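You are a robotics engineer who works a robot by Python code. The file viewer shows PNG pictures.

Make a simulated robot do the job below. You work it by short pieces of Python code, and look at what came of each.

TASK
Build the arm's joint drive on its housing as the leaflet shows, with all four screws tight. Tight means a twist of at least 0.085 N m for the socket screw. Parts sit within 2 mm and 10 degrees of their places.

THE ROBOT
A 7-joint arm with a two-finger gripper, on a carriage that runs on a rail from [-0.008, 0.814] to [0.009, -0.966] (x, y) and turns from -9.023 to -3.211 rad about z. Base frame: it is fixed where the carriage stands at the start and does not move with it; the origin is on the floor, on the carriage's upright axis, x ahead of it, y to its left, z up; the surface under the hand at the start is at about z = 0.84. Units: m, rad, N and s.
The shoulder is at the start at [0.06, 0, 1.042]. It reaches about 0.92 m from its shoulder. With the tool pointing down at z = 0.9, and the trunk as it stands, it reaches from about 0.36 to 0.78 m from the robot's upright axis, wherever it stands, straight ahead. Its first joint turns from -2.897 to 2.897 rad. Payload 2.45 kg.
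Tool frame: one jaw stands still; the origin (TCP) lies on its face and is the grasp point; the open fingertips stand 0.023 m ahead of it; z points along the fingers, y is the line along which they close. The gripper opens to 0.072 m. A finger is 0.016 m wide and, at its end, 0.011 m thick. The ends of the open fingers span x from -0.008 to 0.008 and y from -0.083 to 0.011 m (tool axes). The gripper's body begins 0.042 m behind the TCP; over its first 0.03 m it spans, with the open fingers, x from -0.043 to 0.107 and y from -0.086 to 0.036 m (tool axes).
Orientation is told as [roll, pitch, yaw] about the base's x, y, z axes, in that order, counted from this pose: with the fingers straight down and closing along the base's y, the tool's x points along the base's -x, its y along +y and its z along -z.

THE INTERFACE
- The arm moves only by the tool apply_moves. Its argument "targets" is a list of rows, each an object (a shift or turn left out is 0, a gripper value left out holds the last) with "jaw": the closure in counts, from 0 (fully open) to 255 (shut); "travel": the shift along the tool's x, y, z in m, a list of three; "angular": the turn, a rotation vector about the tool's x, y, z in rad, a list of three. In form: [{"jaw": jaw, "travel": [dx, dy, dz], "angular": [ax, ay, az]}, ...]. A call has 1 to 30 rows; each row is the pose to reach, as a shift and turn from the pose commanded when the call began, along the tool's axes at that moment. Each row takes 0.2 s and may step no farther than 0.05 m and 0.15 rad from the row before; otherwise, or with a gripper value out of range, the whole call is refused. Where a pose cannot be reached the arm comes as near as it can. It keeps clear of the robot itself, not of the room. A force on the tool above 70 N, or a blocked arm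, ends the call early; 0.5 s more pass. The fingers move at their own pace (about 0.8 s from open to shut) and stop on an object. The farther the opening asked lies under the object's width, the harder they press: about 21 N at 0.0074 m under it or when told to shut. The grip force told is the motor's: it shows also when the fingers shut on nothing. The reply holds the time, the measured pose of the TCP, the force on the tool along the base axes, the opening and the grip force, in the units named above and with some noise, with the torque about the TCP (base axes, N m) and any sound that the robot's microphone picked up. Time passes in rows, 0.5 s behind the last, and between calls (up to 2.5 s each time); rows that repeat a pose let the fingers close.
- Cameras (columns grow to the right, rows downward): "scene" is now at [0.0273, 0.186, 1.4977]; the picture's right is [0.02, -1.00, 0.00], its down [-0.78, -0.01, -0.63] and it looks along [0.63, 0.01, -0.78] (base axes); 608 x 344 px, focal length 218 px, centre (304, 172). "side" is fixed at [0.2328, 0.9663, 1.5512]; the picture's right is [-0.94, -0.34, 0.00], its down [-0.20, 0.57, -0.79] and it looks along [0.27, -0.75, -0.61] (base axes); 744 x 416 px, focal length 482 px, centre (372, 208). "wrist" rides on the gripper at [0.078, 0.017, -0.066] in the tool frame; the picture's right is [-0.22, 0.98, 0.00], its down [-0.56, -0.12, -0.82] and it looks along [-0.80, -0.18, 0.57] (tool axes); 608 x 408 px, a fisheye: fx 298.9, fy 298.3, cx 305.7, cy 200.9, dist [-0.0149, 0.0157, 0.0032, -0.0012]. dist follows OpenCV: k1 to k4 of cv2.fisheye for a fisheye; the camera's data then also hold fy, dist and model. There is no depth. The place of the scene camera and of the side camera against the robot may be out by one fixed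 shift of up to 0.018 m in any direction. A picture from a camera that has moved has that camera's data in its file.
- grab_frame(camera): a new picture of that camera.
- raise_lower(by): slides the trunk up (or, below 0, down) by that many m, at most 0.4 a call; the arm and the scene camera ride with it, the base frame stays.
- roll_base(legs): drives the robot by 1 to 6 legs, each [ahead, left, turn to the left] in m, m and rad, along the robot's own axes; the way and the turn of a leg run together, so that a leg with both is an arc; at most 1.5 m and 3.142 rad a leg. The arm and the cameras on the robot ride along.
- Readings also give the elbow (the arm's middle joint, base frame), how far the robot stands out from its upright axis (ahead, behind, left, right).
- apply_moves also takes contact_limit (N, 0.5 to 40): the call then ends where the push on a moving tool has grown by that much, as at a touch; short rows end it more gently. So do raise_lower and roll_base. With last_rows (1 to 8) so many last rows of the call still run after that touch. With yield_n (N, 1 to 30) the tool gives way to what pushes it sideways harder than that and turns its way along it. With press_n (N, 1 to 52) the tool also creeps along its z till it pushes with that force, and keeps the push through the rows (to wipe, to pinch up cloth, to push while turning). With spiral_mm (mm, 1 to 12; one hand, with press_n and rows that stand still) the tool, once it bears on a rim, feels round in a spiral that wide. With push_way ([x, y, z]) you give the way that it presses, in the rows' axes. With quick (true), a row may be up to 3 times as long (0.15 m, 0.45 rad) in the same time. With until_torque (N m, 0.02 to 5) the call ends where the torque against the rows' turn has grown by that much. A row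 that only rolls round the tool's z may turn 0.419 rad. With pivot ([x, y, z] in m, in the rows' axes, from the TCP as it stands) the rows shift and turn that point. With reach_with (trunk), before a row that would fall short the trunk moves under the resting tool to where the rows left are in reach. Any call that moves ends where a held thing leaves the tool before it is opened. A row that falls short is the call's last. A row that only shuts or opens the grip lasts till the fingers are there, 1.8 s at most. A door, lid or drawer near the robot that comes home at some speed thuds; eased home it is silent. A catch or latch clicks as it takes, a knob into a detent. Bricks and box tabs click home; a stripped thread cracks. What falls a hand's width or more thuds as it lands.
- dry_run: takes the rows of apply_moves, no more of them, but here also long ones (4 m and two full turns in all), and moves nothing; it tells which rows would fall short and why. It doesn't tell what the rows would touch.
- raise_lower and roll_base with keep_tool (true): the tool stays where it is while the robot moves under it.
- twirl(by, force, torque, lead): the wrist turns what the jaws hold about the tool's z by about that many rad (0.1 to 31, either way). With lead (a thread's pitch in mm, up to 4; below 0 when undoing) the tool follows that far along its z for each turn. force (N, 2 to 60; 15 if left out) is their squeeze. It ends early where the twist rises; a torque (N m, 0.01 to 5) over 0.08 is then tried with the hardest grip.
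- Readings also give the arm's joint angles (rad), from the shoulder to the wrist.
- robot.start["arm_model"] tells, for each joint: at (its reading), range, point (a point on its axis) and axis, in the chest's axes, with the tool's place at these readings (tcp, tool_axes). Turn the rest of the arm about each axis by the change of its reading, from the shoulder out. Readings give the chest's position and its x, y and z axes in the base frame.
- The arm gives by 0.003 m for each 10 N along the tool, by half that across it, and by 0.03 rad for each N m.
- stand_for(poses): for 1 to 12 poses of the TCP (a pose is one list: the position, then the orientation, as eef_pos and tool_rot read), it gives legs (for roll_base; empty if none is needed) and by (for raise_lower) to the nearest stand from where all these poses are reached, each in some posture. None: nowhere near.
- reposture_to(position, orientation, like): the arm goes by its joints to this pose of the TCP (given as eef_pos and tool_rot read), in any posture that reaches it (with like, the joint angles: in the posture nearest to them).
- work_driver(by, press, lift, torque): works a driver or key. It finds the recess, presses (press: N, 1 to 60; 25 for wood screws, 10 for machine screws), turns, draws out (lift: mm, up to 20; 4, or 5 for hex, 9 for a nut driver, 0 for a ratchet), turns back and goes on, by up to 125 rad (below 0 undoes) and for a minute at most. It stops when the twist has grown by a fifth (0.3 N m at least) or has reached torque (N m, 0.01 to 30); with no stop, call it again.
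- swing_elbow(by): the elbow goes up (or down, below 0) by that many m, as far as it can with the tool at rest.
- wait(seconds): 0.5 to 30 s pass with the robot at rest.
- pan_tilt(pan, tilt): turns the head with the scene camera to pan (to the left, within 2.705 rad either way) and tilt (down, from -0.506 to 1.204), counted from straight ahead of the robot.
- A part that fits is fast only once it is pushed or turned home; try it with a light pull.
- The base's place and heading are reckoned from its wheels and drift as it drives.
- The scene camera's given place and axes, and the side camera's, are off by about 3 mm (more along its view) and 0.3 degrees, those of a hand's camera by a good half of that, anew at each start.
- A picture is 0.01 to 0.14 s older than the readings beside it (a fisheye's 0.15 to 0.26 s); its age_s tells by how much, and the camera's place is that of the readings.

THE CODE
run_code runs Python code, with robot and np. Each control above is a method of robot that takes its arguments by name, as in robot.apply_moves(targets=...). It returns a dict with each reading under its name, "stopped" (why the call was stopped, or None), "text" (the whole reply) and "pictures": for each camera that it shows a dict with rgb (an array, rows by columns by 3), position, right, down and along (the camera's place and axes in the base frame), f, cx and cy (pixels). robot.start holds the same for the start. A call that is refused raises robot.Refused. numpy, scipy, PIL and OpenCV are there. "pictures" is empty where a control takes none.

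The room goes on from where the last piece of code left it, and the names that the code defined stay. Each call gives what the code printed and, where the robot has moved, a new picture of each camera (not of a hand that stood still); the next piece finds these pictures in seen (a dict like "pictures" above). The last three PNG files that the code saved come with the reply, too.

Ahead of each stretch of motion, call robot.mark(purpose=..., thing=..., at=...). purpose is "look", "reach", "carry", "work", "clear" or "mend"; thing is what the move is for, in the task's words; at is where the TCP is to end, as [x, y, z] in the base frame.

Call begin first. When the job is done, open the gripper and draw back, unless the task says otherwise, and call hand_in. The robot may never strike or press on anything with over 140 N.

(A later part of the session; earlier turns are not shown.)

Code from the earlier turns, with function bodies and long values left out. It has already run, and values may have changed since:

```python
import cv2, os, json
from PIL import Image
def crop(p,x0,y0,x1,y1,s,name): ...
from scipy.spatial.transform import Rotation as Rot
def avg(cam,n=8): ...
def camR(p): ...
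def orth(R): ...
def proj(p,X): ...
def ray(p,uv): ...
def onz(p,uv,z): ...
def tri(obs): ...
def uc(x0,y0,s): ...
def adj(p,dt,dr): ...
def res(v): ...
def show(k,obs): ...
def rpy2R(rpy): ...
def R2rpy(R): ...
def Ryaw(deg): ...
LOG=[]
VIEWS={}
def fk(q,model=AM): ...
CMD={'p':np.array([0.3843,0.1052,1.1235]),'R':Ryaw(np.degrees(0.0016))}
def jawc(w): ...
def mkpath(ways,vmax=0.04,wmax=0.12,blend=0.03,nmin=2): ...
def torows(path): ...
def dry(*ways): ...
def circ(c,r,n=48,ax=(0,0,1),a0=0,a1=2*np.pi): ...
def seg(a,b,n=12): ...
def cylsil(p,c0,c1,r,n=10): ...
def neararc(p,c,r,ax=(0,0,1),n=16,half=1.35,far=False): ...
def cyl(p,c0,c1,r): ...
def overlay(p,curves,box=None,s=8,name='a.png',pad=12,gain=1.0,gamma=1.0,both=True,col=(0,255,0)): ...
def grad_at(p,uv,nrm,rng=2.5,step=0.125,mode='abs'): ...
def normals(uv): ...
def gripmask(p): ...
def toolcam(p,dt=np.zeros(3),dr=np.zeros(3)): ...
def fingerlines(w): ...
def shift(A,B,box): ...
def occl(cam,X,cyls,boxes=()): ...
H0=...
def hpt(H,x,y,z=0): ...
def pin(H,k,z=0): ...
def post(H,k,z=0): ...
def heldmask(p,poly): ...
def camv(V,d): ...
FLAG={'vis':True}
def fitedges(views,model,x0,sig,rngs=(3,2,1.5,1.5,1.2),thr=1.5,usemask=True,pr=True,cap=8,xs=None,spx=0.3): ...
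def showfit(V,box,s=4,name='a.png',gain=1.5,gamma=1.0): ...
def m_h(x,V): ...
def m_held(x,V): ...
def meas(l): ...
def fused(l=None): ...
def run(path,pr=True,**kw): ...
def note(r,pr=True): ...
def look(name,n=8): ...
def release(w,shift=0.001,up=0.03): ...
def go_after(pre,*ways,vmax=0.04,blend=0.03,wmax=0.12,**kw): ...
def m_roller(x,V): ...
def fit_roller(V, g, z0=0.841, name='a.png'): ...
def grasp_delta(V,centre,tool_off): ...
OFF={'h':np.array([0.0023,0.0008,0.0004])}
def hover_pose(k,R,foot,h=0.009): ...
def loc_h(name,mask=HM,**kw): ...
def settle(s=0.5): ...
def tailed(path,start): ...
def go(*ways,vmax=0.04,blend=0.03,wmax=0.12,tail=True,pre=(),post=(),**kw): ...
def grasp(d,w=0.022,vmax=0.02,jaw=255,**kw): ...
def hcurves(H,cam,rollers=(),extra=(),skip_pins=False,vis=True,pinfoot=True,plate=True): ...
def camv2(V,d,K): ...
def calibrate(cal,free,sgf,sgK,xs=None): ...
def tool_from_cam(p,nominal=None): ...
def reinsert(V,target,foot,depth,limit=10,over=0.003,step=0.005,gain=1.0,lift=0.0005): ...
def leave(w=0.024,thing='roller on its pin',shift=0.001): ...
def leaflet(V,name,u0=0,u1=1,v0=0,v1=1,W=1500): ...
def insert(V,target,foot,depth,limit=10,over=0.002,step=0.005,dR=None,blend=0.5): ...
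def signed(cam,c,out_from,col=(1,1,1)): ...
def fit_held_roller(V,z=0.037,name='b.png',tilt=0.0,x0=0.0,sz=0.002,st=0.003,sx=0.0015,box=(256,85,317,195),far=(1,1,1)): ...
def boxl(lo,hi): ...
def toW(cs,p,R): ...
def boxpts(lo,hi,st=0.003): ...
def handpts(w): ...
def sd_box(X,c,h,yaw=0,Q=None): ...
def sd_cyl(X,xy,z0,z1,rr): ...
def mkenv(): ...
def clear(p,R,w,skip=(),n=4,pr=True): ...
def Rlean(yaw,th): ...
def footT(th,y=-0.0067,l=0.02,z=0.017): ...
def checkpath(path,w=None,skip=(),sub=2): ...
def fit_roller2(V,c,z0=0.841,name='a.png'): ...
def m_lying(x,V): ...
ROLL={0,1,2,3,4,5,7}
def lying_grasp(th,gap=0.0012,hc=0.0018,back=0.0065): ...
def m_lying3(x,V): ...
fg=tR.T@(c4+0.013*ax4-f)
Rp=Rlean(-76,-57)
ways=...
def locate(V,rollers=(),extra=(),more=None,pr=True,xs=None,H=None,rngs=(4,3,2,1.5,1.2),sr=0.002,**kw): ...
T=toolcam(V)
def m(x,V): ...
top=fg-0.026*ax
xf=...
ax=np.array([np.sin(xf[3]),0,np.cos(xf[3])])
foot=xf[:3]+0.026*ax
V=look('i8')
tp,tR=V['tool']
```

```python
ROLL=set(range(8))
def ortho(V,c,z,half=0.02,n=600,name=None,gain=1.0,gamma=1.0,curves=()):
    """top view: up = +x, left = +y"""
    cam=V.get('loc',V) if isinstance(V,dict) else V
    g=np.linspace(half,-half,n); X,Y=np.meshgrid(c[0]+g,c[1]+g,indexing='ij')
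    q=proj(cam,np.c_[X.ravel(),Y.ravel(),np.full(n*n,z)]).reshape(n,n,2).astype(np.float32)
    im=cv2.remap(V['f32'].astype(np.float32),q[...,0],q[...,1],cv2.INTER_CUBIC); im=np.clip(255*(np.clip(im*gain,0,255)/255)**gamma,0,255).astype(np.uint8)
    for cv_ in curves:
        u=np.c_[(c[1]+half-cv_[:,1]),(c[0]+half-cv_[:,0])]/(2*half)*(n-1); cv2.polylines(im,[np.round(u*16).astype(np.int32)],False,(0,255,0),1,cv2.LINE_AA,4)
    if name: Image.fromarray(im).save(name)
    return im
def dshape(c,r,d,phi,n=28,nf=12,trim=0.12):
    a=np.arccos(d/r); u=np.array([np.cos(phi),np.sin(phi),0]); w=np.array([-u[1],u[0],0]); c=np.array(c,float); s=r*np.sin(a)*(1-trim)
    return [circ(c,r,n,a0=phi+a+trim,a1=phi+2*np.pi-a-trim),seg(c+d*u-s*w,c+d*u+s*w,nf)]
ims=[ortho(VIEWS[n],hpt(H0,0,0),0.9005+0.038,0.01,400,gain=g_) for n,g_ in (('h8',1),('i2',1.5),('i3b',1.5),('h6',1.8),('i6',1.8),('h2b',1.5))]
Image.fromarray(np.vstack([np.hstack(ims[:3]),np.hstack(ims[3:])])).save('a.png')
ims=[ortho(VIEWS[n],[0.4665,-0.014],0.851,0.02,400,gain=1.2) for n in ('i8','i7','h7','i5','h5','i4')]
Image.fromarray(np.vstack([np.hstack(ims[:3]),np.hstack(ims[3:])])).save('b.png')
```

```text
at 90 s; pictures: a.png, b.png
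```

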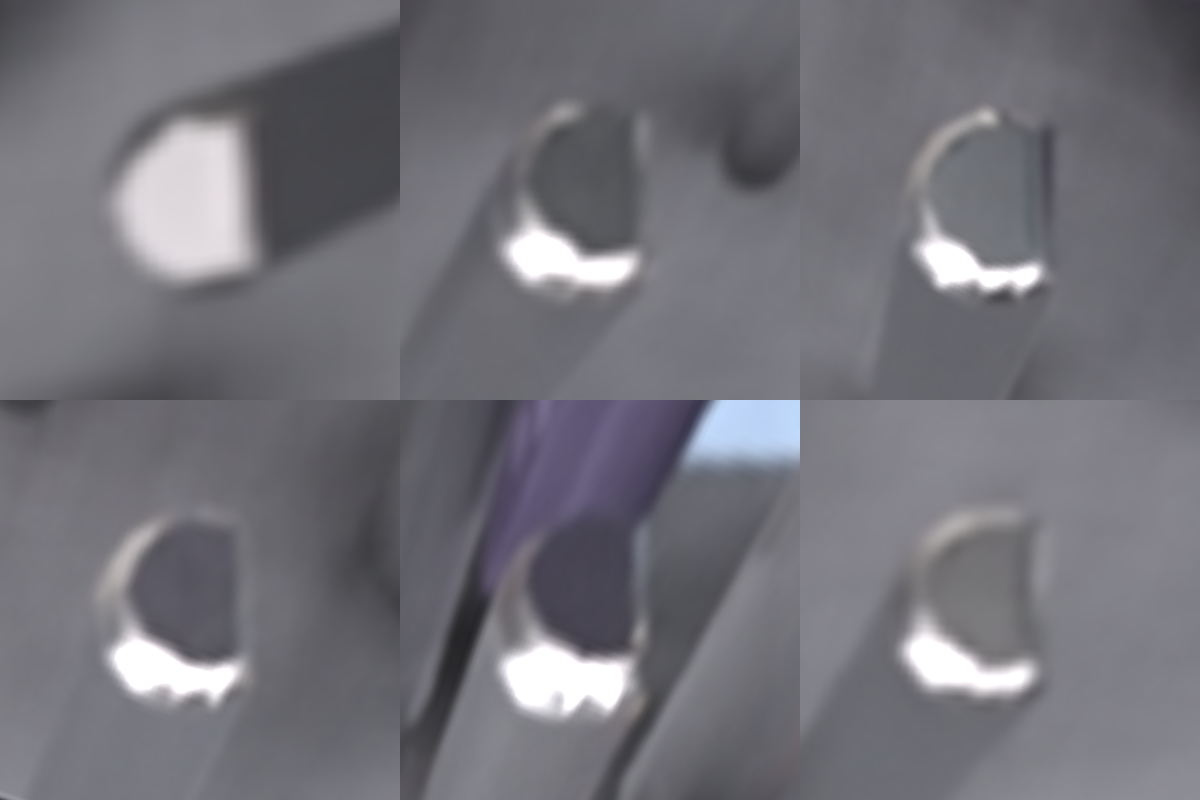

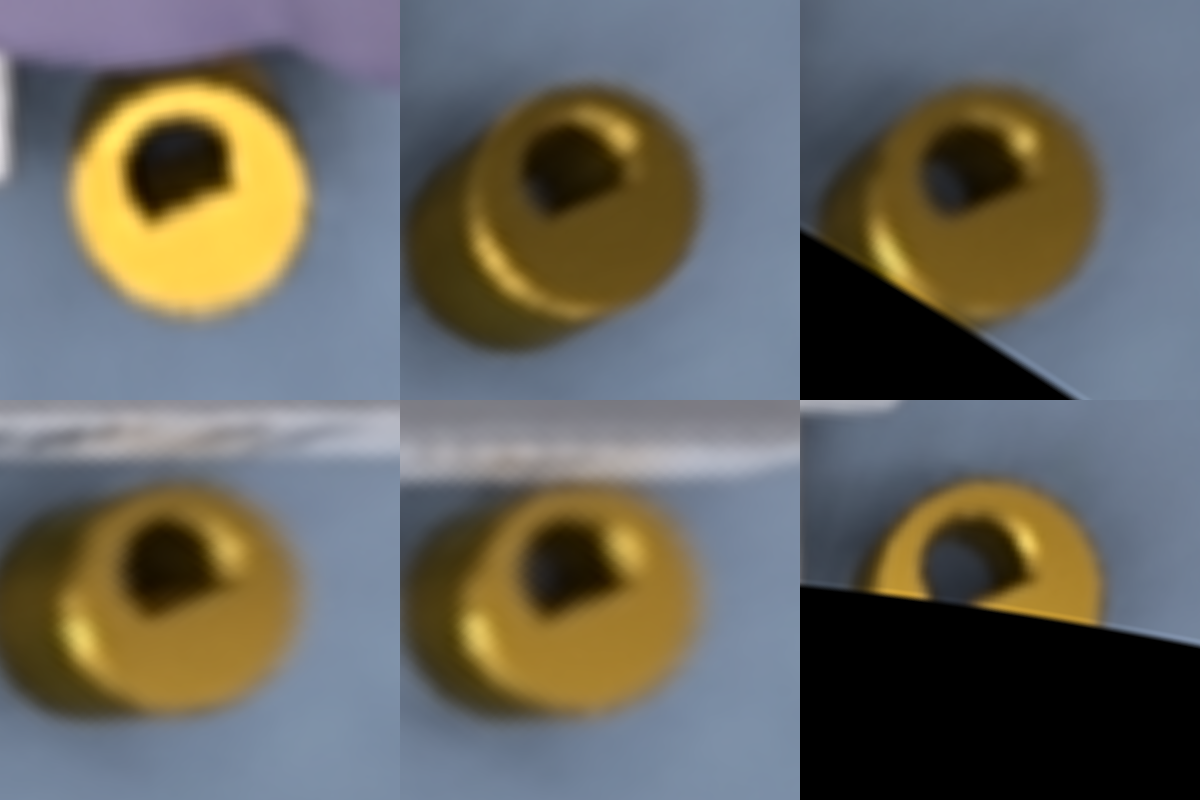

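```python
def LV(n):
    V=VIEWS[n]; q=dict(V['loc']); q['gm']=gripmask(V); return q
def m_shaft(x,V):
    c=hpt(H0,x[4],x[5],x[3]); return dshape(c,x[0],x[1],x[2])
for n in ('h8',):
    xs_=fitedges([LV(n)],m_shaft,[0.0041,0.002,-np.pi/2,0.038,0,0],[0.0005,0.0005,0.1,0.001,0.0002,0.0002],rngs=(2,1.5,1.2),thr=1,cap=8); print(np.degrees(xs_[2]))
def m_foot(x,V):
    c0=hpt(H0,0,0,0); a=np.arccos(x[1]/x[0]); out=[dshape(c0,x[0],x[1],x[2],trim=0.15)[1]]
    for s in (1,-1):
        q=c0+x[0]*np.array([np.cos(x[2]+s*a),np.sin(x[2]+s*a),0])
        if s==-1: out.append(seg(q+[0,0,0.002],q+[0,0,0.034],16))
    return out+[cylsil(V,c0+[0,0,0.002],c0+[0,0,0.034],x[0],16)[0]]
Vq=LV('i8'); xs_=fitedges([Vq],m_foot,[0.005,0.0027,-np.pi/2],[0.0005,0.0005,0.1],rngs=(2,1.5,1.2),thr=1,cap=8); print(np.degrees(xs_[2]),np.degrees(H0['yaw'])); showfit(Vq,(265,0,335,70),s=10)
# brass cam: centre x,y, top z, R, ecc, phi(flat normal), hole r, flat d
def m_cam(x,V,sg=1):
    c=np.array([x[0],x[1],x[2]]); u=np.array([np.cos(x[5]),np.sin(x[5]),0]); h=c-sg*x[4]*u
    return [neararc(V,c-[0,0,0.0006],x[3],far=True,half=1.5,n=24),neararc(V,np.r_[c[:2],0.8415],x[3],half=1.4,n=20)]+dshape(h,x[6],x[7],x[5])
for n in ('i8','i7','h7','h5'):
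    Vq=LV(n); xc=fitedges([Vq],m_cam,[0.4665,-0.013,0.851,0.012,0.003,np.radians(-158),0.0055,0.003],[0.002,0.002,0.0003,0.0003,0.0005,0.1,0.0005,0.0005],rngs=(2.5,2,1.5,1.2),thr=1,cap=8); print(n,np.degrees(xc[5]))
    if n=='i8': showfit(Vq,(178,190,230,242),s=12,name='b.png',gain=1)
def tipgrasp(xy,rad,yaw,th,ztip,gap=0.0012,off=0.005,z0=0.841):
    """th>0 leans back; the part's axis crosses the pad `off` from its lowest corner. Returns TCP and the part's foot in tool axes"""
    R=Rlean(yaw,th); sgn=np.sign(th); fw=np.array([np.cos(np.radians(yaw)),np.sin(np.radians(yaw)),0])
    corner=np.r_[xy,ztip]-sgn*fw*off+R[:,1]*(rad+gap)
    p=corner-R@np.array([sgn*0.008,0,0.023]); ft=R.T@(np.r_[xy,z0]-p); ft[1]+=gap
    return p,R,ft
for yw in (-70,-85,-100):
    for th in (-8,-14,-20):
        p,R,ft=tipgrasp([0.469,-0.012],0.012,yw,th,0.843); print(yw,th,end=' '); clear(p,R,0.034,skip=('table',))
```

```text
fit [    3.91     2.45 -1482.4     38.12    -0.01     0.  ] 
 sd [ 0.04  0.08 29.51  0.3   0.09  0.18] n 40 med px 0.09
-84.93498511818173
fit [    4.86     2.76 -1596.45] 
 sd [ 0.03  0.05 23.66] n 44 med px 0.19
-91.4699151064345 0.5156620156177408
fit [  466.44   -13.2    850.95    11.55     3.09 -2731.81     5.53     3.32] 
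 sd [ 0.2   0.07  0.29  0.09  0.15 22.39  0.07  0.12] n 65 med px 0.07
i8 -156.52146656595505
fit [  467.08   -13.4    850.51    11.69     3.02 -2570.06     4.86     3.36] 
 sd [ 0.07  0.1   0.16  0.07  0.1  34.23  0.06  0.12] n 84 med px 0.14
i7 -147.25361155675586
fit [  466.54   -12.64   850.84    11.92     3.   -2665.79     5.       3.23] 
 sd [ 0.15  0.22  0.29  0.08  0.11 29.62  0.06  0.11] n 68 med px 0.14
h7 -152.73847681404766
fit [  466.9    -13.22   850.29    11.67     3.02 -2636.21     5.02     3.38] 
 sd [ 0.08  0.13  0.21  0.09  0.14 36.48  0.09  0.15] n 81 med px 0.14
h5 -151.0438797688075
-70 -8 [(0.3, 'fix', 'foot'), (3.7, 'cam', 'pin4'), (4.6, 'body', 'post2'), (6.4, 'fix', 'plate')]
-70 -14 [(1.9, 'fix', 'foot'), (10.7, 'fix', 'plate'), (11.9, 'body', 'post2'), (12.5, 'body', 'plate')]
-70 -20 [(3.6, 'fix', 'foot'), (14.7, 'fix', 'plate'), (15.6, 'body', 'plate'), (16.6, 'cam', 'post2')]
-85 -8 [(5.9, 'fix', 'foot'), (6.0, 'cam', 'pin4'), (9.2, 'cam', 'pin5'), (11.5, 'body', 'plate')]
-85 -14 [(6.5, 'fix', 'foot'), (10.1, 'cam', 'pin5'), (15.2, 'cam', 'post2'), (15.5, 'body', 'plate')]
-85 -20 [(7.6, 'fix', 'foot'), (13.9, 'cam', 'post2'), (16.7, 'cam', 'pin5'), (21.1, 'body', 'plate')]
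-100 -8 [(5.1, 'cam', 'pin5'), (8.9, 'cam', 'pin4'), (10.2, 'cam', 'shaft'), (10.4, 'fix', 'foot')]
-100 -14 [(10.6, 'cam', 'pin5'), (10.9, 'fix', 'foot'), (14.1, 'cam', 'pin6'), (14.4, 'cam', 'post2')]
-100 -20 [(11.7, 'fix', 'foot'), (13.0, 'cam', 'post2'), (18.0, 'cam', 'pin5'), (19.3, 'cam', 'pin6')]
at 90 s; pictures: a.png, b.png
```

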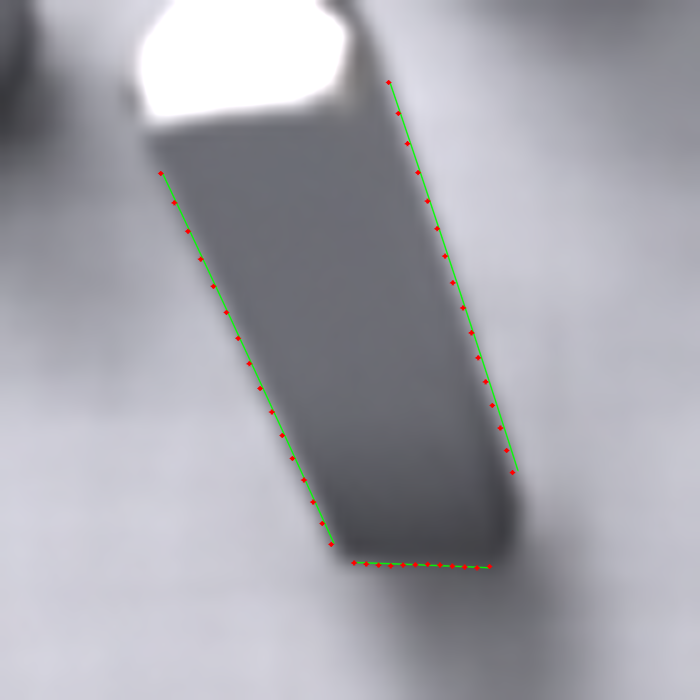

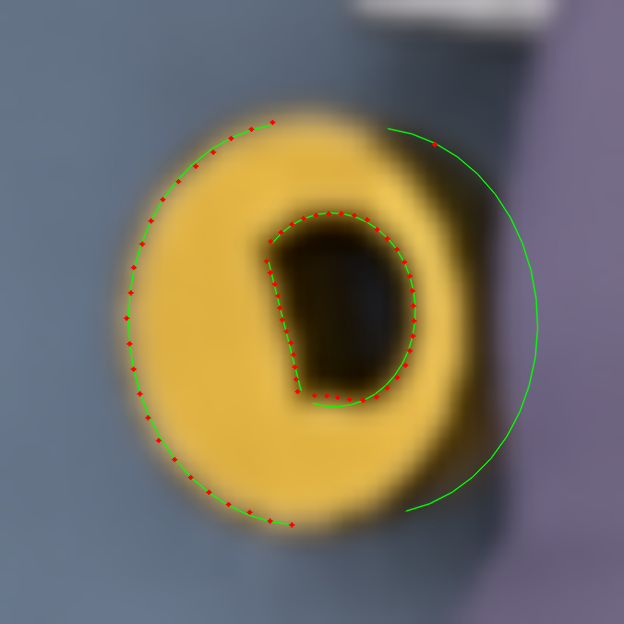

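```python
leave(w=0.018)
pg,R,ft=tipgrasp([0.469,-0.0124],0.0118,-85,-14,0.843)
robot.mark(purpose='reach',thing='brass cam',at=list(pg))
p0=CMD['p'].copy()
ways=[(p0+[0,-0.012,0.03],None),([0.51,-0.025,0.965],Rlean(-80,-38),jawc(0.034)),(pg+[0,-0.004,0.07],Rlean(-85,-20)),(pg+[0,0,0.02],R,jawc(0.034))]
path=mkpath(ways,blend=0.02); assert checkpath(path,skip=('pin6',))>2
print(robot.dry_run(targets=torows(path))['text'])
r=go(*ways,blend=0.02); settle()
V=look('c1a')
xc=fitedges([V],m_cam,[0.469,-0.0124,0.851,0.0117,0.003,np.radians(-155),0.0053,0.003],[0.002,0.002,0.0003,0.0003,0.0003,0.1,0.0005,0.0005],rngs=(4,3,2,1.5,1.2),thr=1,cap=8); print(np.degrees(xc[5]))
u=proj(V,[xc[:3]])[0].astype(int); showfit(V,(u[0]-45,u[1]-45,u[0]+45,u[1]+45),s=9,gain=1.3)
ortho(V,xc[:2],xc[2],0.016,700,name='b.png',gain=1.3)
```

```text
t 90.7 pos [0.5538, 0.0155, 0.9284] rot [-0.004, 0.996, -1.333] F [0.1, -0.3, 0.3] T [0.0, -0.01, 0.0] w 0.018 0.2 STOP: 
path clearance (10.3, 'fix', 'pin7', 0, array([0.554, 0.014, 0.935]))
every row is in reach
t 93.6 pos [0.4826, -0.0161, 0.8874] rot [0.0, 0.241, -1.49] F [-0.1, -0.1, 0.0] T [-0.04, -0.02, 0.03] w 0.0339 0.1 STOP: 
t 94.1 pos [0.4826, -0.0161, 0.8874] rot [0.0, 0.24, -1.489] F [0.7, -0.3, 0.7] T [-0.01, 0.01, -0.02] w 0.0339 0.0 STOP: 
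   | mean force: [-0.06, 0.32, 0.24]
c1a cmd [ 0.4822 -0.0141  0.8873] fused [ 0.4821 -0.0142  0.888 ] [-0.0006  0.2412 -1.4895]
fit [  469.14   -12.5    851.1     11.95     2.77 -2724.09     5.3      3.68] 
 sd [ 0.12  0.13  0.28  0.09  0.21 77.22  0.23  0.23] n 24 med px 0.49
-156.07892208408222
at 94 s; pictures: scene, wrist, side, a.png, b.png
```

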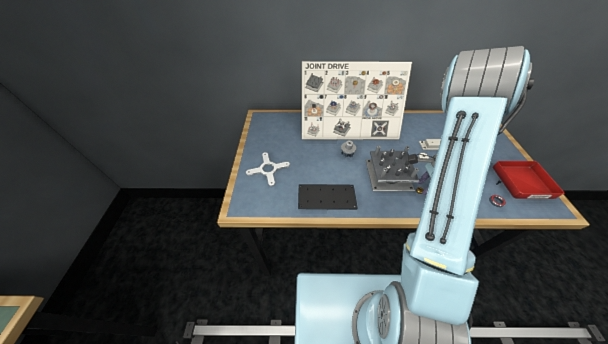

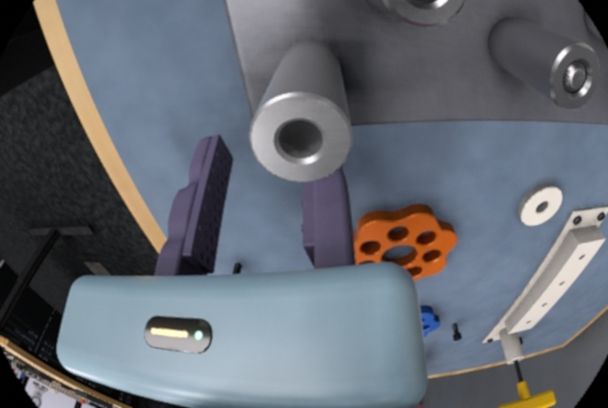

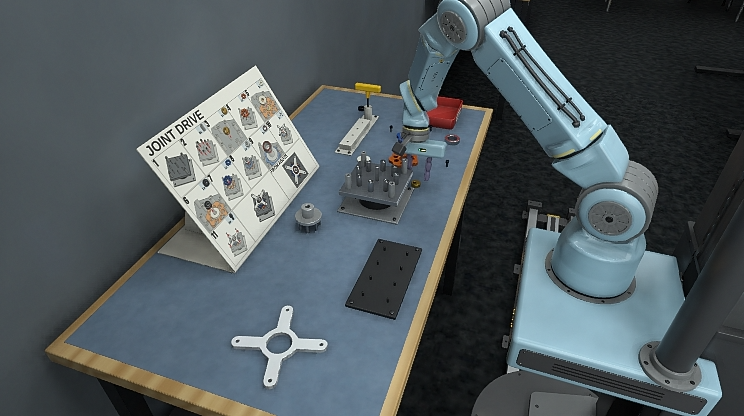

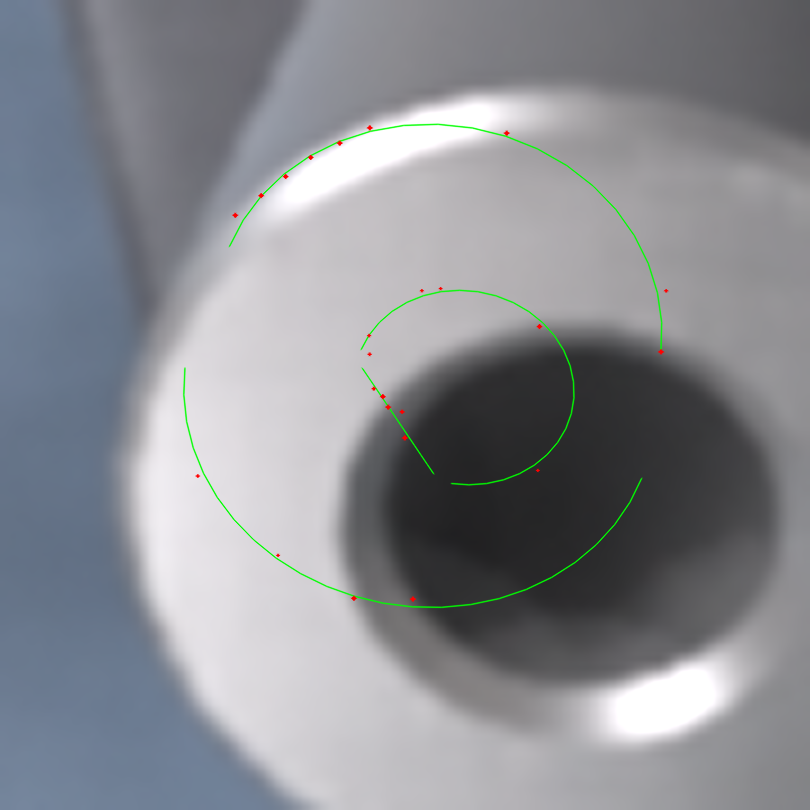

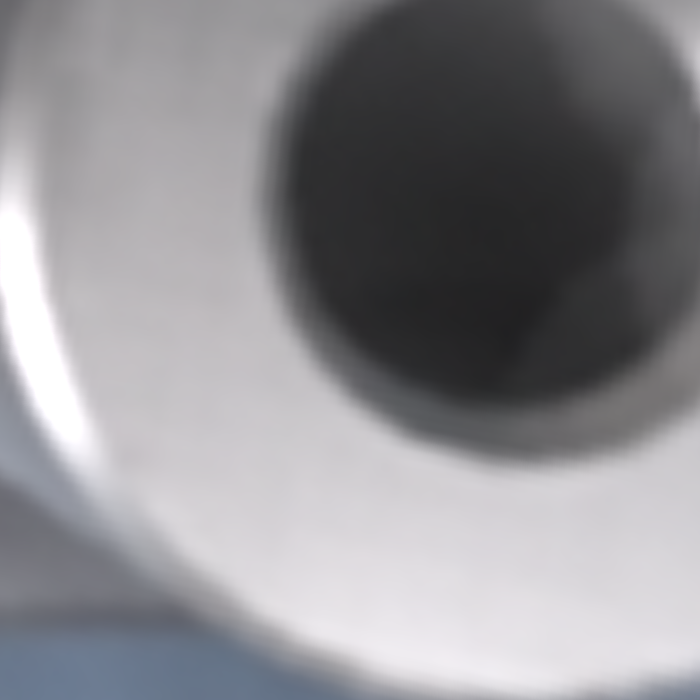

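```python
V['gm']=np.zeros((408,608),np.uint8); V['gm'][190:,:]=1; V['gm'][130:,150:240]=1
locate(V,rollers=ROLL,sr=0.004,xs=np.r_[-0.0012,-0.0015,0,0,0,0],rngs=(8,6,4,3,2,1.5),more=lambda cam:[circ(pin(H0,6,0.026),0.0064,24)]); showfit(V,(200,0,608,200),s=3,gain=1.2)
print(CMD['p']-V['tool'][0])
```

```text
fit [-1.22 -0.76  0.22  2.78 -0.76  0.89] 
 sd [0.04 0.04 0.04 0.81 0.57 0.56] n 120 med px 0.16
tool in housing frame [ 0.481  -0.0147  0.888 ] [ 0.0004  0.2439 -1.4883]
[ 0.0012  0.0007 -0.0008]
at 94 s; pictures: a.png
```

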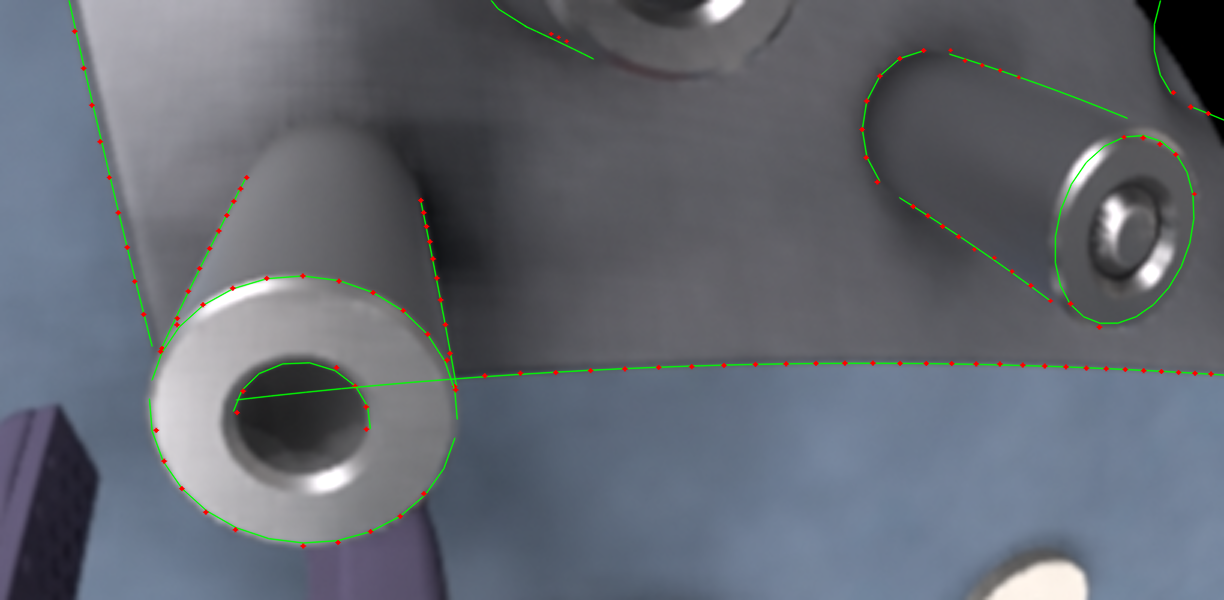

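```python
pg,R,ft=tipgrasp([0.4667,-0.0132],0.0118,-85,-14,0.8428,gap=0.0015); d=pg-V['tool'][0]; print(d,ft)
def descend(d,w,limit=5,fr=(0.15,0.35,0.55,0.75,0.9,1.0),R=None):
    p0=CMD['p'].copy(); lat=np.array(d)*[1,1,0]; R=CMD['R'] if R is None else R
    return run([(p0+lat*min(1,f*3)+[0,0,d[2]*f],R,jawc(w)) for f in fr],contact_limit=limit)
def close(j=255): return run([(CMD['p'].copy(),CMD['R'],j)]*2)
r=descend(d,0.033); print(fused()-V['fp'][0])
assert not r['stopped']
r=close()
```

```text
[-0.0008 -0.0001 -0.021 ] [-0.0036 -0.0118  0.026 ]
t 95.7 pos [0.4816, -0.0154, 0.8657] rot [0.0, 0.242, -1.49] F [-0.9, 0.1, 0.8] T [0.01, 0.0, 0.0] w 0.033 0.0 STOP: 
[-0.0007  0.     -0.0217]
t 96.4 pos [0.4816, -0.0153, 0.8656] rot [0.0, 0.242, -1.49] F [0.3, 0.7, -0.4] T [0.02, 0.01, -0.02] w 0.0227 21.2 STOP: 
   | mean force: [-0.02, -0.02, 0.04]
at 96 s; pictures: scene, wrist, side
```

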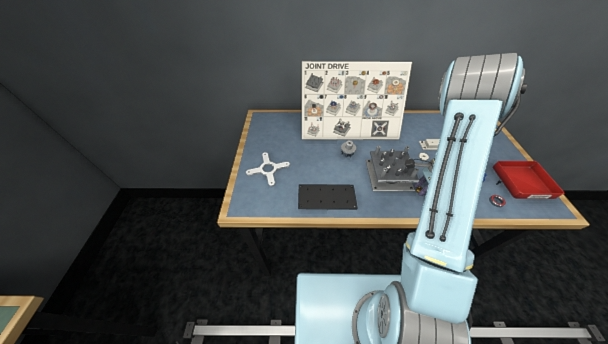

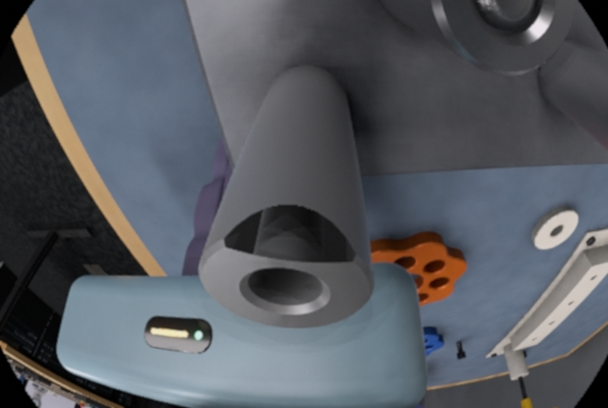

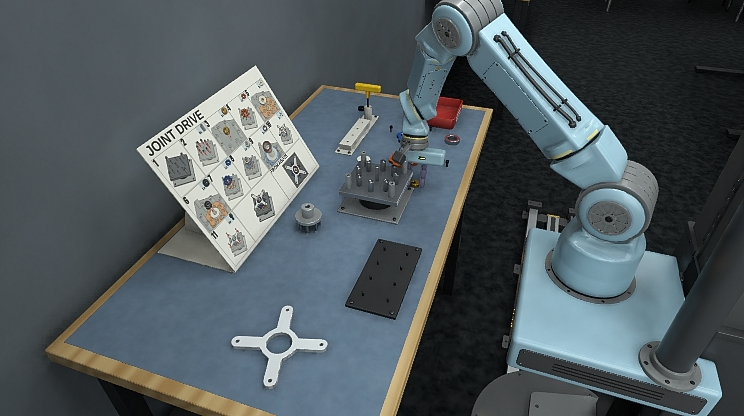

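```python
HS=0.038; PHI=-np.pi/2+H0['yaw']; uS=np.array([np.cos(PHI),np.sin(PHI),0])
ft=np.array([-0.0036,-0.0115,0.0253])
R=Rlean(-85+np.degrees(PHI)+155,-14); ph=hpt(H0,0,0,HS+0.008)+0.003*uS+OFF['h']-R@ft; p0=CMD['p'].copy()
robot.mark(purpose='carry',thing='brass cam onto the shaft',at=list(ph-[0,0,HS+0.008]))
ways=[(p0+[0,-0.004,0.05],None),(p0+[0.004,-0.004,0.112],Rlean(-72,-14)),(ph+[-0.012,-0.02,0.022],Rlean(-28,-14)),(ph+[0,0,0.012],R),(ph,R)]
path=mkpath(ways,blend=0.02); assert checkpath(path,w=0.023,skip=('table','foot'))>4
r=go(*ways,blend=0.02); settle()
V=loc_h('c1h',mask=[[235,85],[315,85],[315,165],[235,165]])
crop(V,220,60,340,180,8,'b.png')
```

```text
path clearance (10.2, 'fix', 'shaft', 12, array([0.547, 0.087, 0.972]))
t 100.0 pos [0.548, 0.0861, 0.9696] rot [-0.002, 0.245, -0.34] F [-1.1, 0.4, 0.0] T [0.0, -0.02, -0.01] w 0.0227 20.8 STOP: 
t 100.5 pos [0.5481, 0.0861, 0.9697] rot [-0.002, 0.245, -0.34] F [-1.0, 0.5, -0.9] T [0.0, -0.03, -0.03] w 0.0227 20.8 STOP: 
   | mean force: [0.5, 0.43, -0.45]
c1h cmd [0.5474 0.0868 0.9719] fused [0.5475 0.0871 0.9718] [-0.002   0.2447 -0.3411]
fit [-1.02 -0.3  -0.48 -0.68  3.25 -3.6 ] 
 sd [0.14 0.14 0.08 0.87 0.84 0.46] n 297 med px 0.33
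tool in housing frame [0.546  0.0866 0.9711] [-0.0038  0.2475 -0.3451]
cmd-vis [0.0014 0.0002 0.0008]
at 101 s; pictures: scene, wrist, side, a.png, b.png
```

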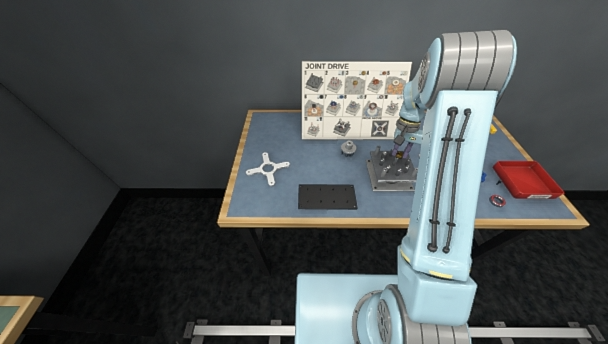

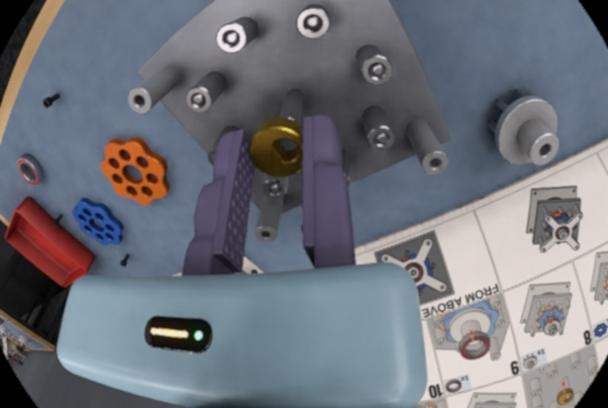

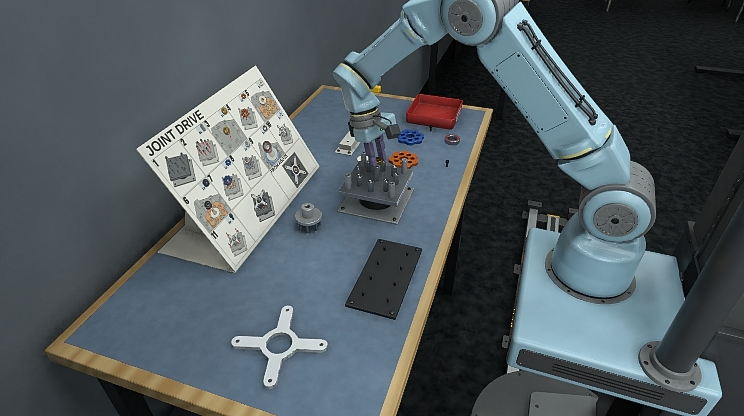

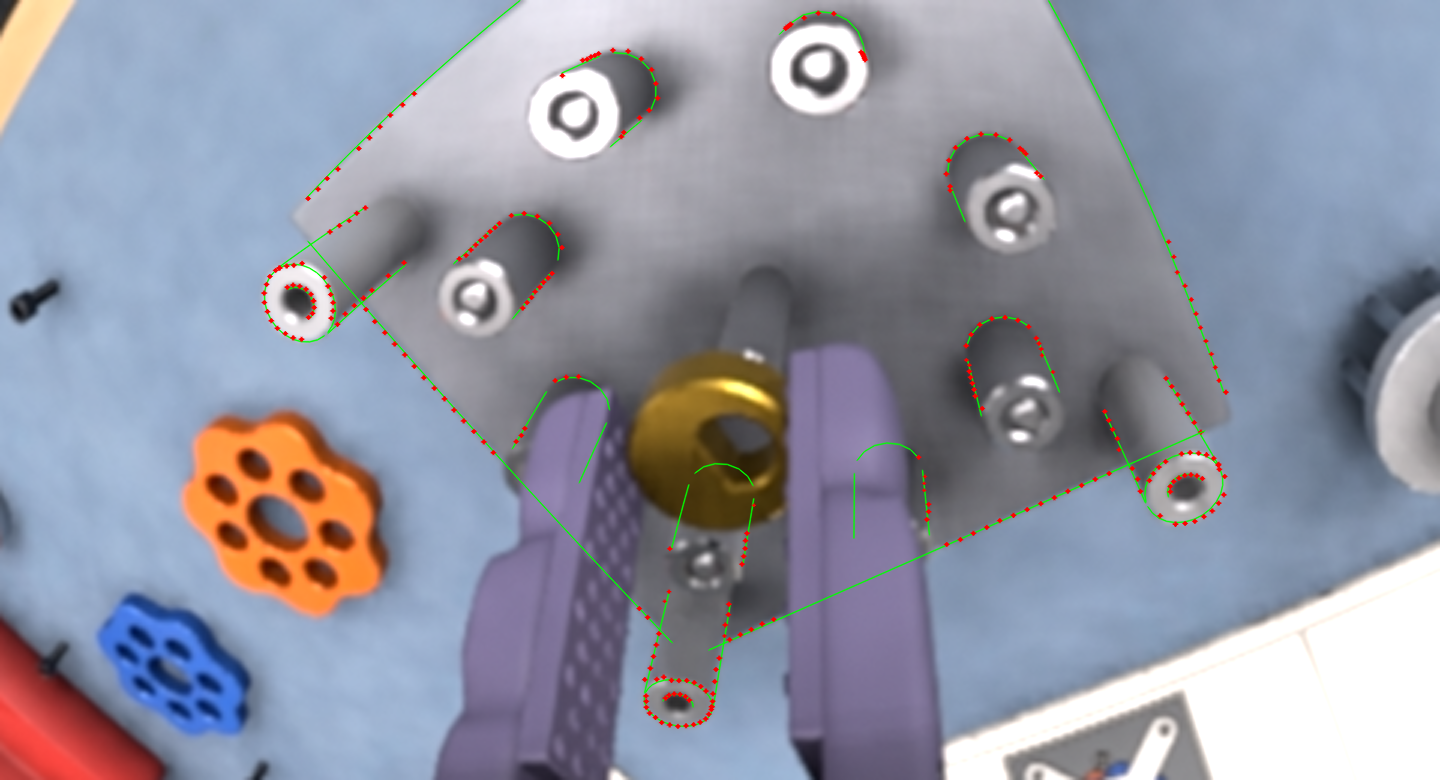

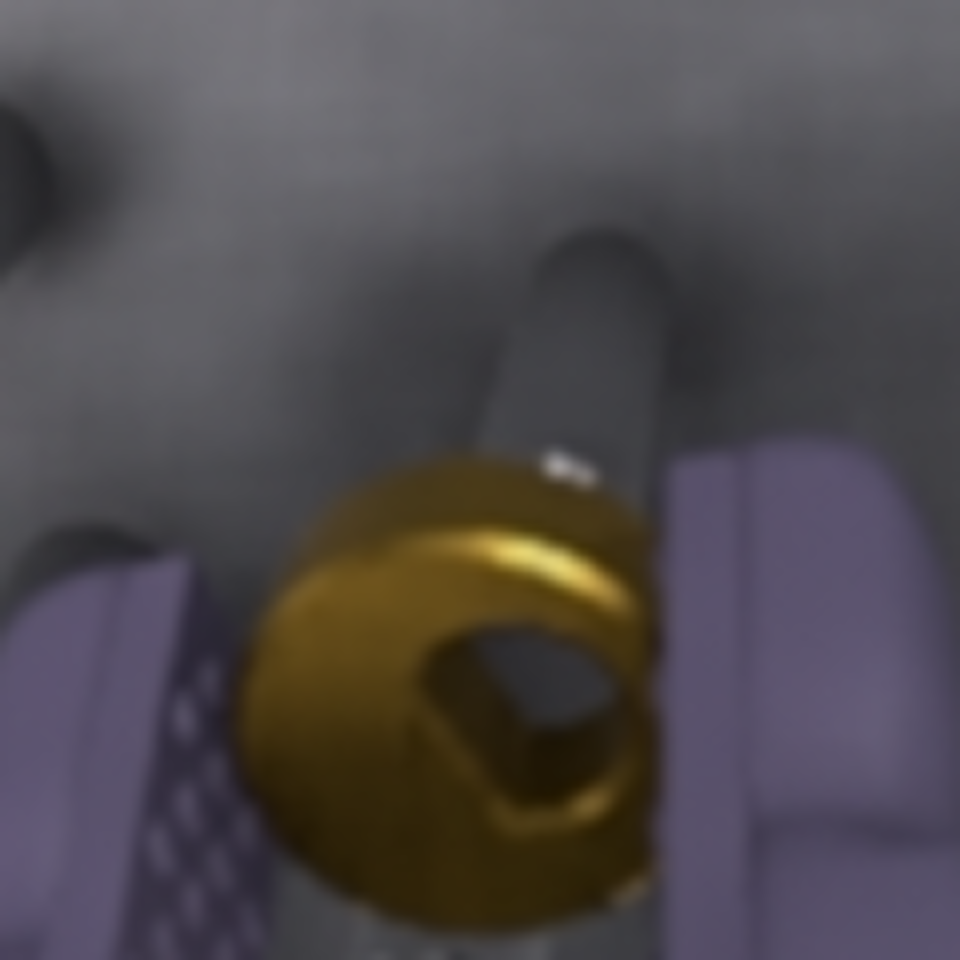

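```python
V,_v=avg('wrist',24),V; V=V[0]; V['loc']=dict(_v['loc']); V['tool']=_v['tool']; V['loc']['f32']=V['f32']; V['loc']['rgb']=V['rgb']; VIEWS['c1hb']=V
def fit_cam(V,g,sg=1,Rr=0.0118,t=0.010,gain=2.2,gamma=0.8,thr=0.6,st=0.01,name='a.png',boost=1.0):
    """g: foot centre (housing frame) and phi; the cam must touch the fixed jaw"""
    Vq=dict(V['loc']); Vq['gm']=gripmask(dict(rgb=V['rgb'])); tp,tR=V['tool']; Vq['f32']=255*(V['f32']/255)**boost
    def m(x,Vq):
        c=tp+tR@np.array([x[0],x[1],x[2]]); Q=Rot.from_rotvec(tR[:,1]*x[9]).as_matrix(); up=Q[:,2]; t=x[4]; ch=x[8]
        u=np.array([np.cos(x[3]),np.sin(x[3]),0]); h=-sg*0.003*u
        A=[c+q@Q.T for q in dshape(h+[0,0,t-ch],x[6],x[7],x[3],n=36,nf=16)]; B=[c+q@Q.T for q in dshape(h+[0,0,ch],x[6],x[7],x[3],n=36,nf=16)]
        out=[neararc(Vq,c+up*(t-0.0007),x[5],up,far=True,half=1.5,n=30),neararc(Vq,c+up*0.0007,x[5],up,half=1.5,n=30)]+A
        for b_ in B:
            d=Vq['position']-b_; q=((b_+d*((t-2*ch)/(d@up))[:,None])-c)@Q-h
            out.append((b_,'abs',(np.hypot(q[:,0],q[:,1])<x[6]-0.0008)&(q@u<x[7]-0.0008)))
        return out
    f0=tR.T@(np.array(g[:3])-tp)
    x=fitedges([Vq],m,[f0[0],-Rr+0.0003,f0[2],g[3],t,Rr,0.0052,0.003,0.0008,0],[0.0015,0.0002,0.001,0.1,0.0003,0.0001,0.0003,0.0004,0.0003,st],rngs=(3,2.5,2,1.5,1.2,1.0),thr=thr,cap=4)
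    showfit(Vq,(240,105,315,185),s=12,gain=gain,gamma=gamma,name=name)
    c=tp+tR@x[:3]; hole=c-sg*0.003*np.array([np.cos(x[3]),np.sin(x[3]),0]); print('phi',np.degrees(x[3]),'hole foot - shaft top',hole-hpt(H0,0,0,HS))
    return x,tR.T@(hole-tp)
tp,tR=V['tool']
xc,holeT=fit_cam(V,[*(tp+tR@ft),PHI])
ortho(V,hpt(H0,0,0)+0.003*uS,(tp+tR@xc[:3])[2]+0.0092,0.014,700,name='b.png',gain=2,gamma=0.8)
```

```text
fit [   -3.7    -11.96    24.54 -1571.78     9.63    11.66     5.35     2.98     0.8     -4.04] 
 sd [ 0.4   0.13  0.47 10.1   0.22  0.07  0.04  0.05  0.12  7.39] n 96 med px 0.14
phi -90.05610520451997 hole foot - shaft top [0.001  0.0001 0.008 ]
at 101 s; pictures: a.png, b.png
```

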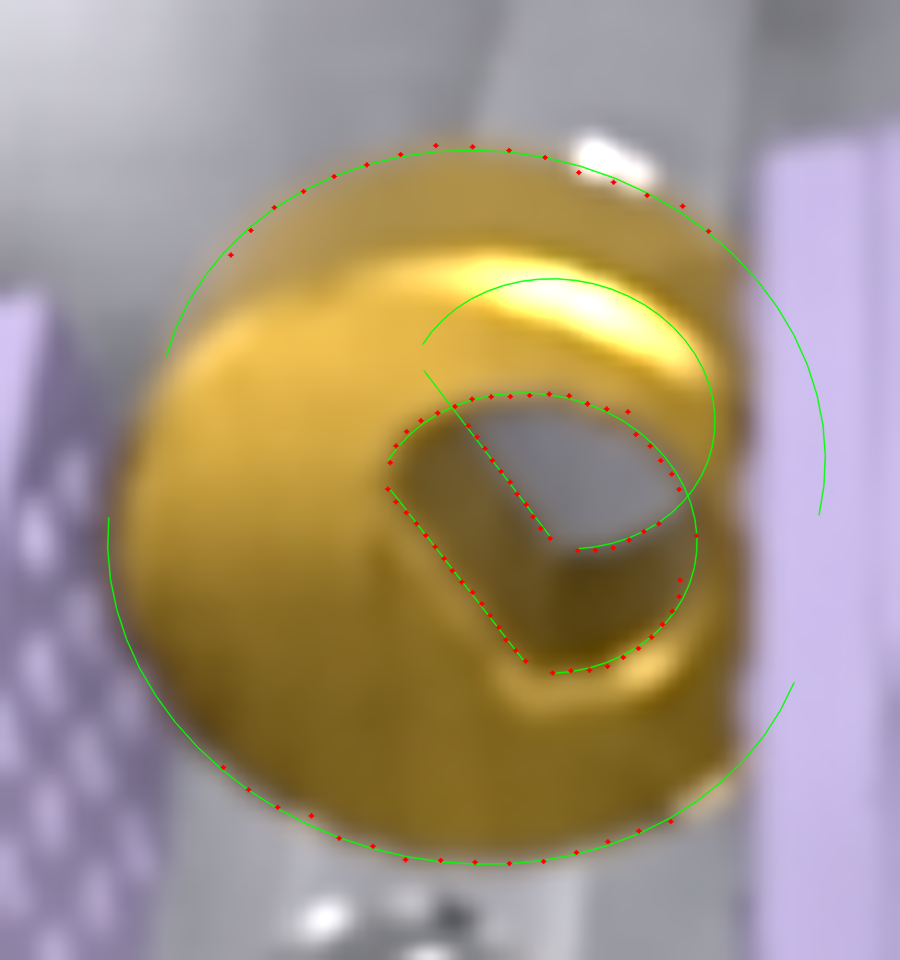

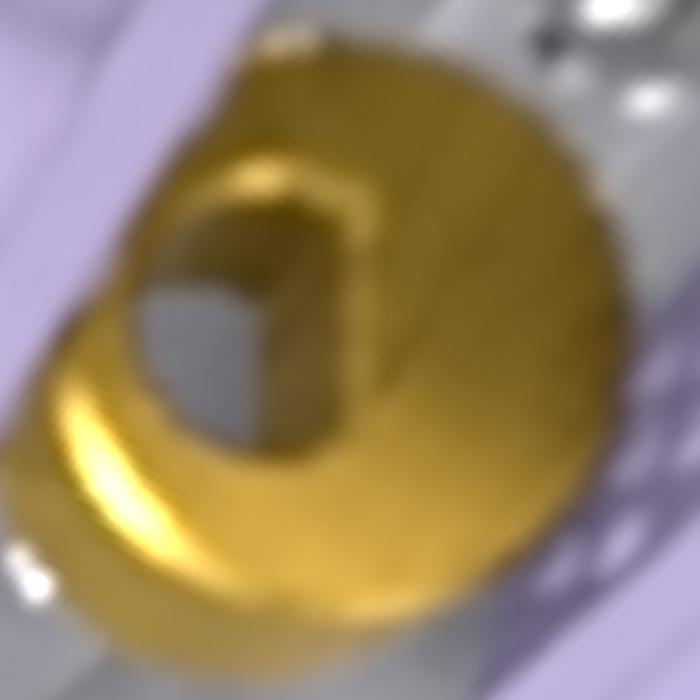

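```python
e=insert(V,hpt(H0,0,0,HS),holeT,HS,blend=0.2,limit=10,over=0.003); 
V=loc_h('c1i',mask=[[235,105],[315,105],[315,180],[235,180]]); tp,tR=V['tool']; print('hole foot - plate centre',tp+tR@holeT-hpt(H0,0,0))
```

```text
shift [-0.0007  0.0001  0.    ] gap 0.007981918728801718
t 103.0 pos [0.5467, 0.0865, 0.9243] rot [-0.001, 0.244, -0.34] F [-1.1, 3.1, 8.8] T [0.0, -0.01, 0.03] w 0.0227 21.2 STOP: 
went 46.5 of 46.0
c1i cmd [0.5467 0.0869 0.9229] fused [0.5466 0.0871 0.9244] [-0.0002  0.2436 -0.3401]
fit [-1.07 -0.5   1.78 -2.15  3.08 -1.51] 
 sd [0.08 0.09 0.05 0.6  0.57 0.43] n 248 med px 0.25
tool in housing frame [0.5452 0.0864 0.9261] [-0.0033  0.2458 -0.3423]
cmd-vis [ 0.0015  0.0005 -0.0032]
hole foot - plate centre [ 0.0002 -0.0002  0.0009]
at 103 s; pictures: scene, wrist, side, a.png
```

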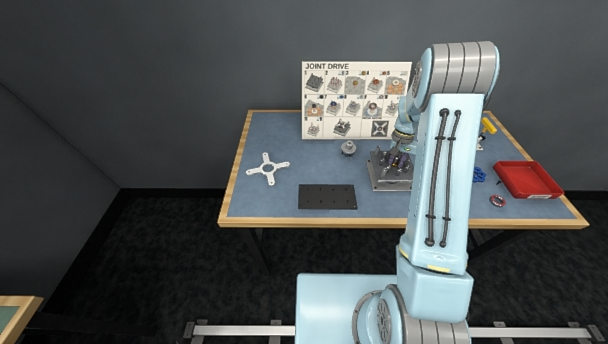

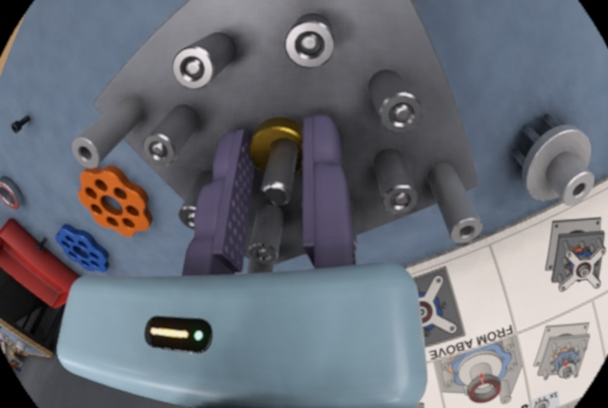

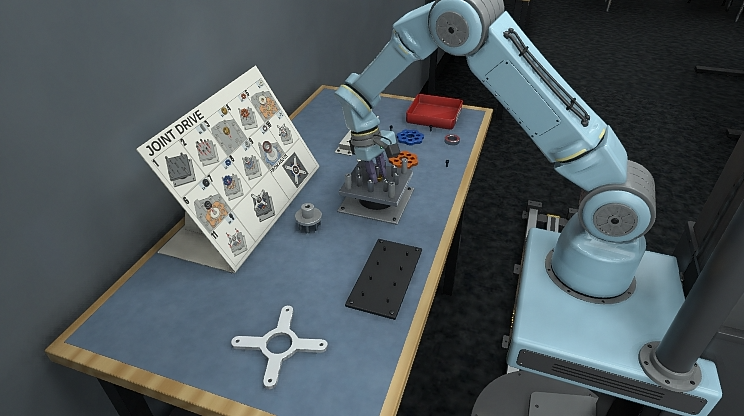

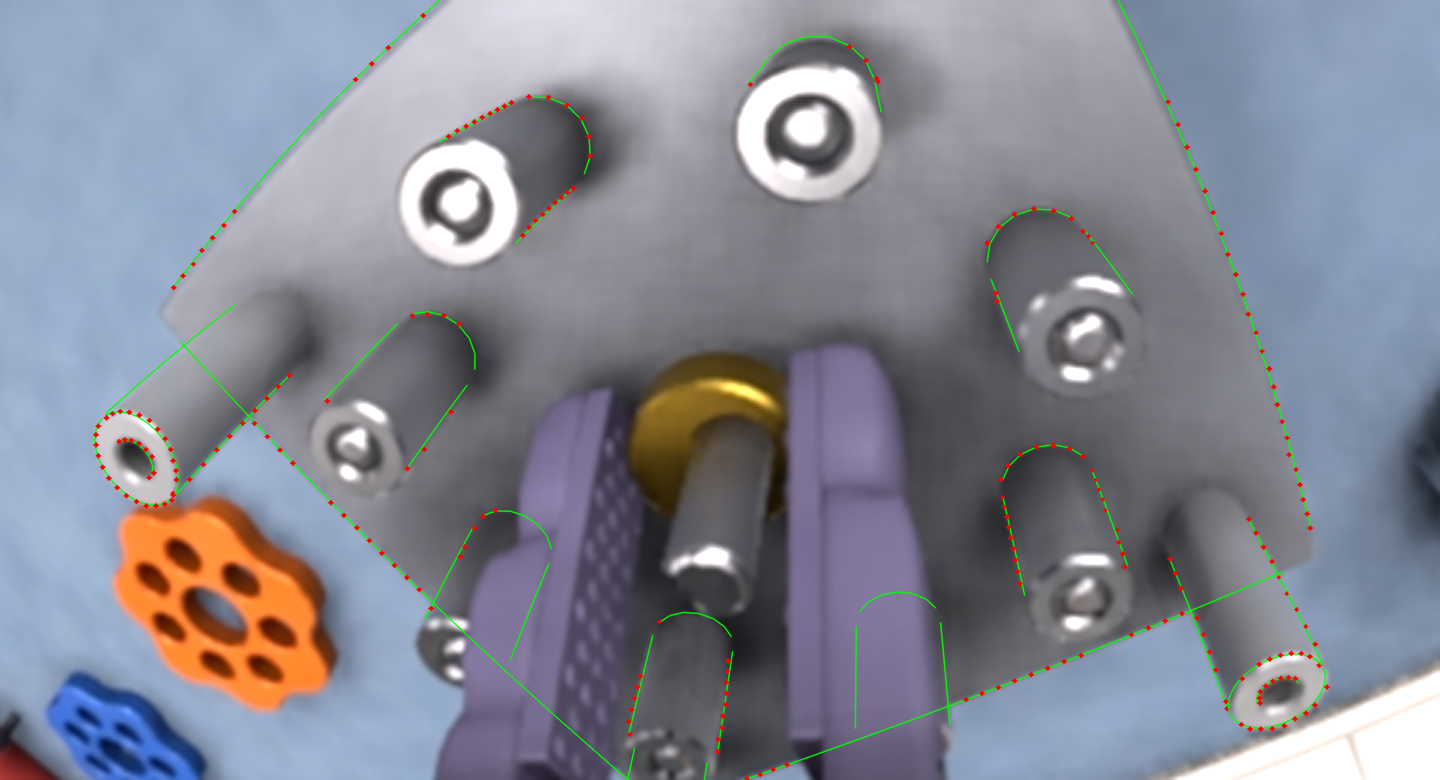

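```python
ims=[ortho(VIEWS[n],[0.5287,-0.114],0.8495,0.05,600,gain=1.2) for n in ('i4','h4','i3b')]
ims2=[ortho(VIEWS[n],[0.5457,-0.241],0.8495,0.05,600,gain=1.5) for n in ('i3b','h3b','c1hb')]
Image.fromarray(np.vstack([np.hstack(ims),np.hstack(ims2)])).save('a.png')
```

```text
at 103 s; pictures: a.png
```

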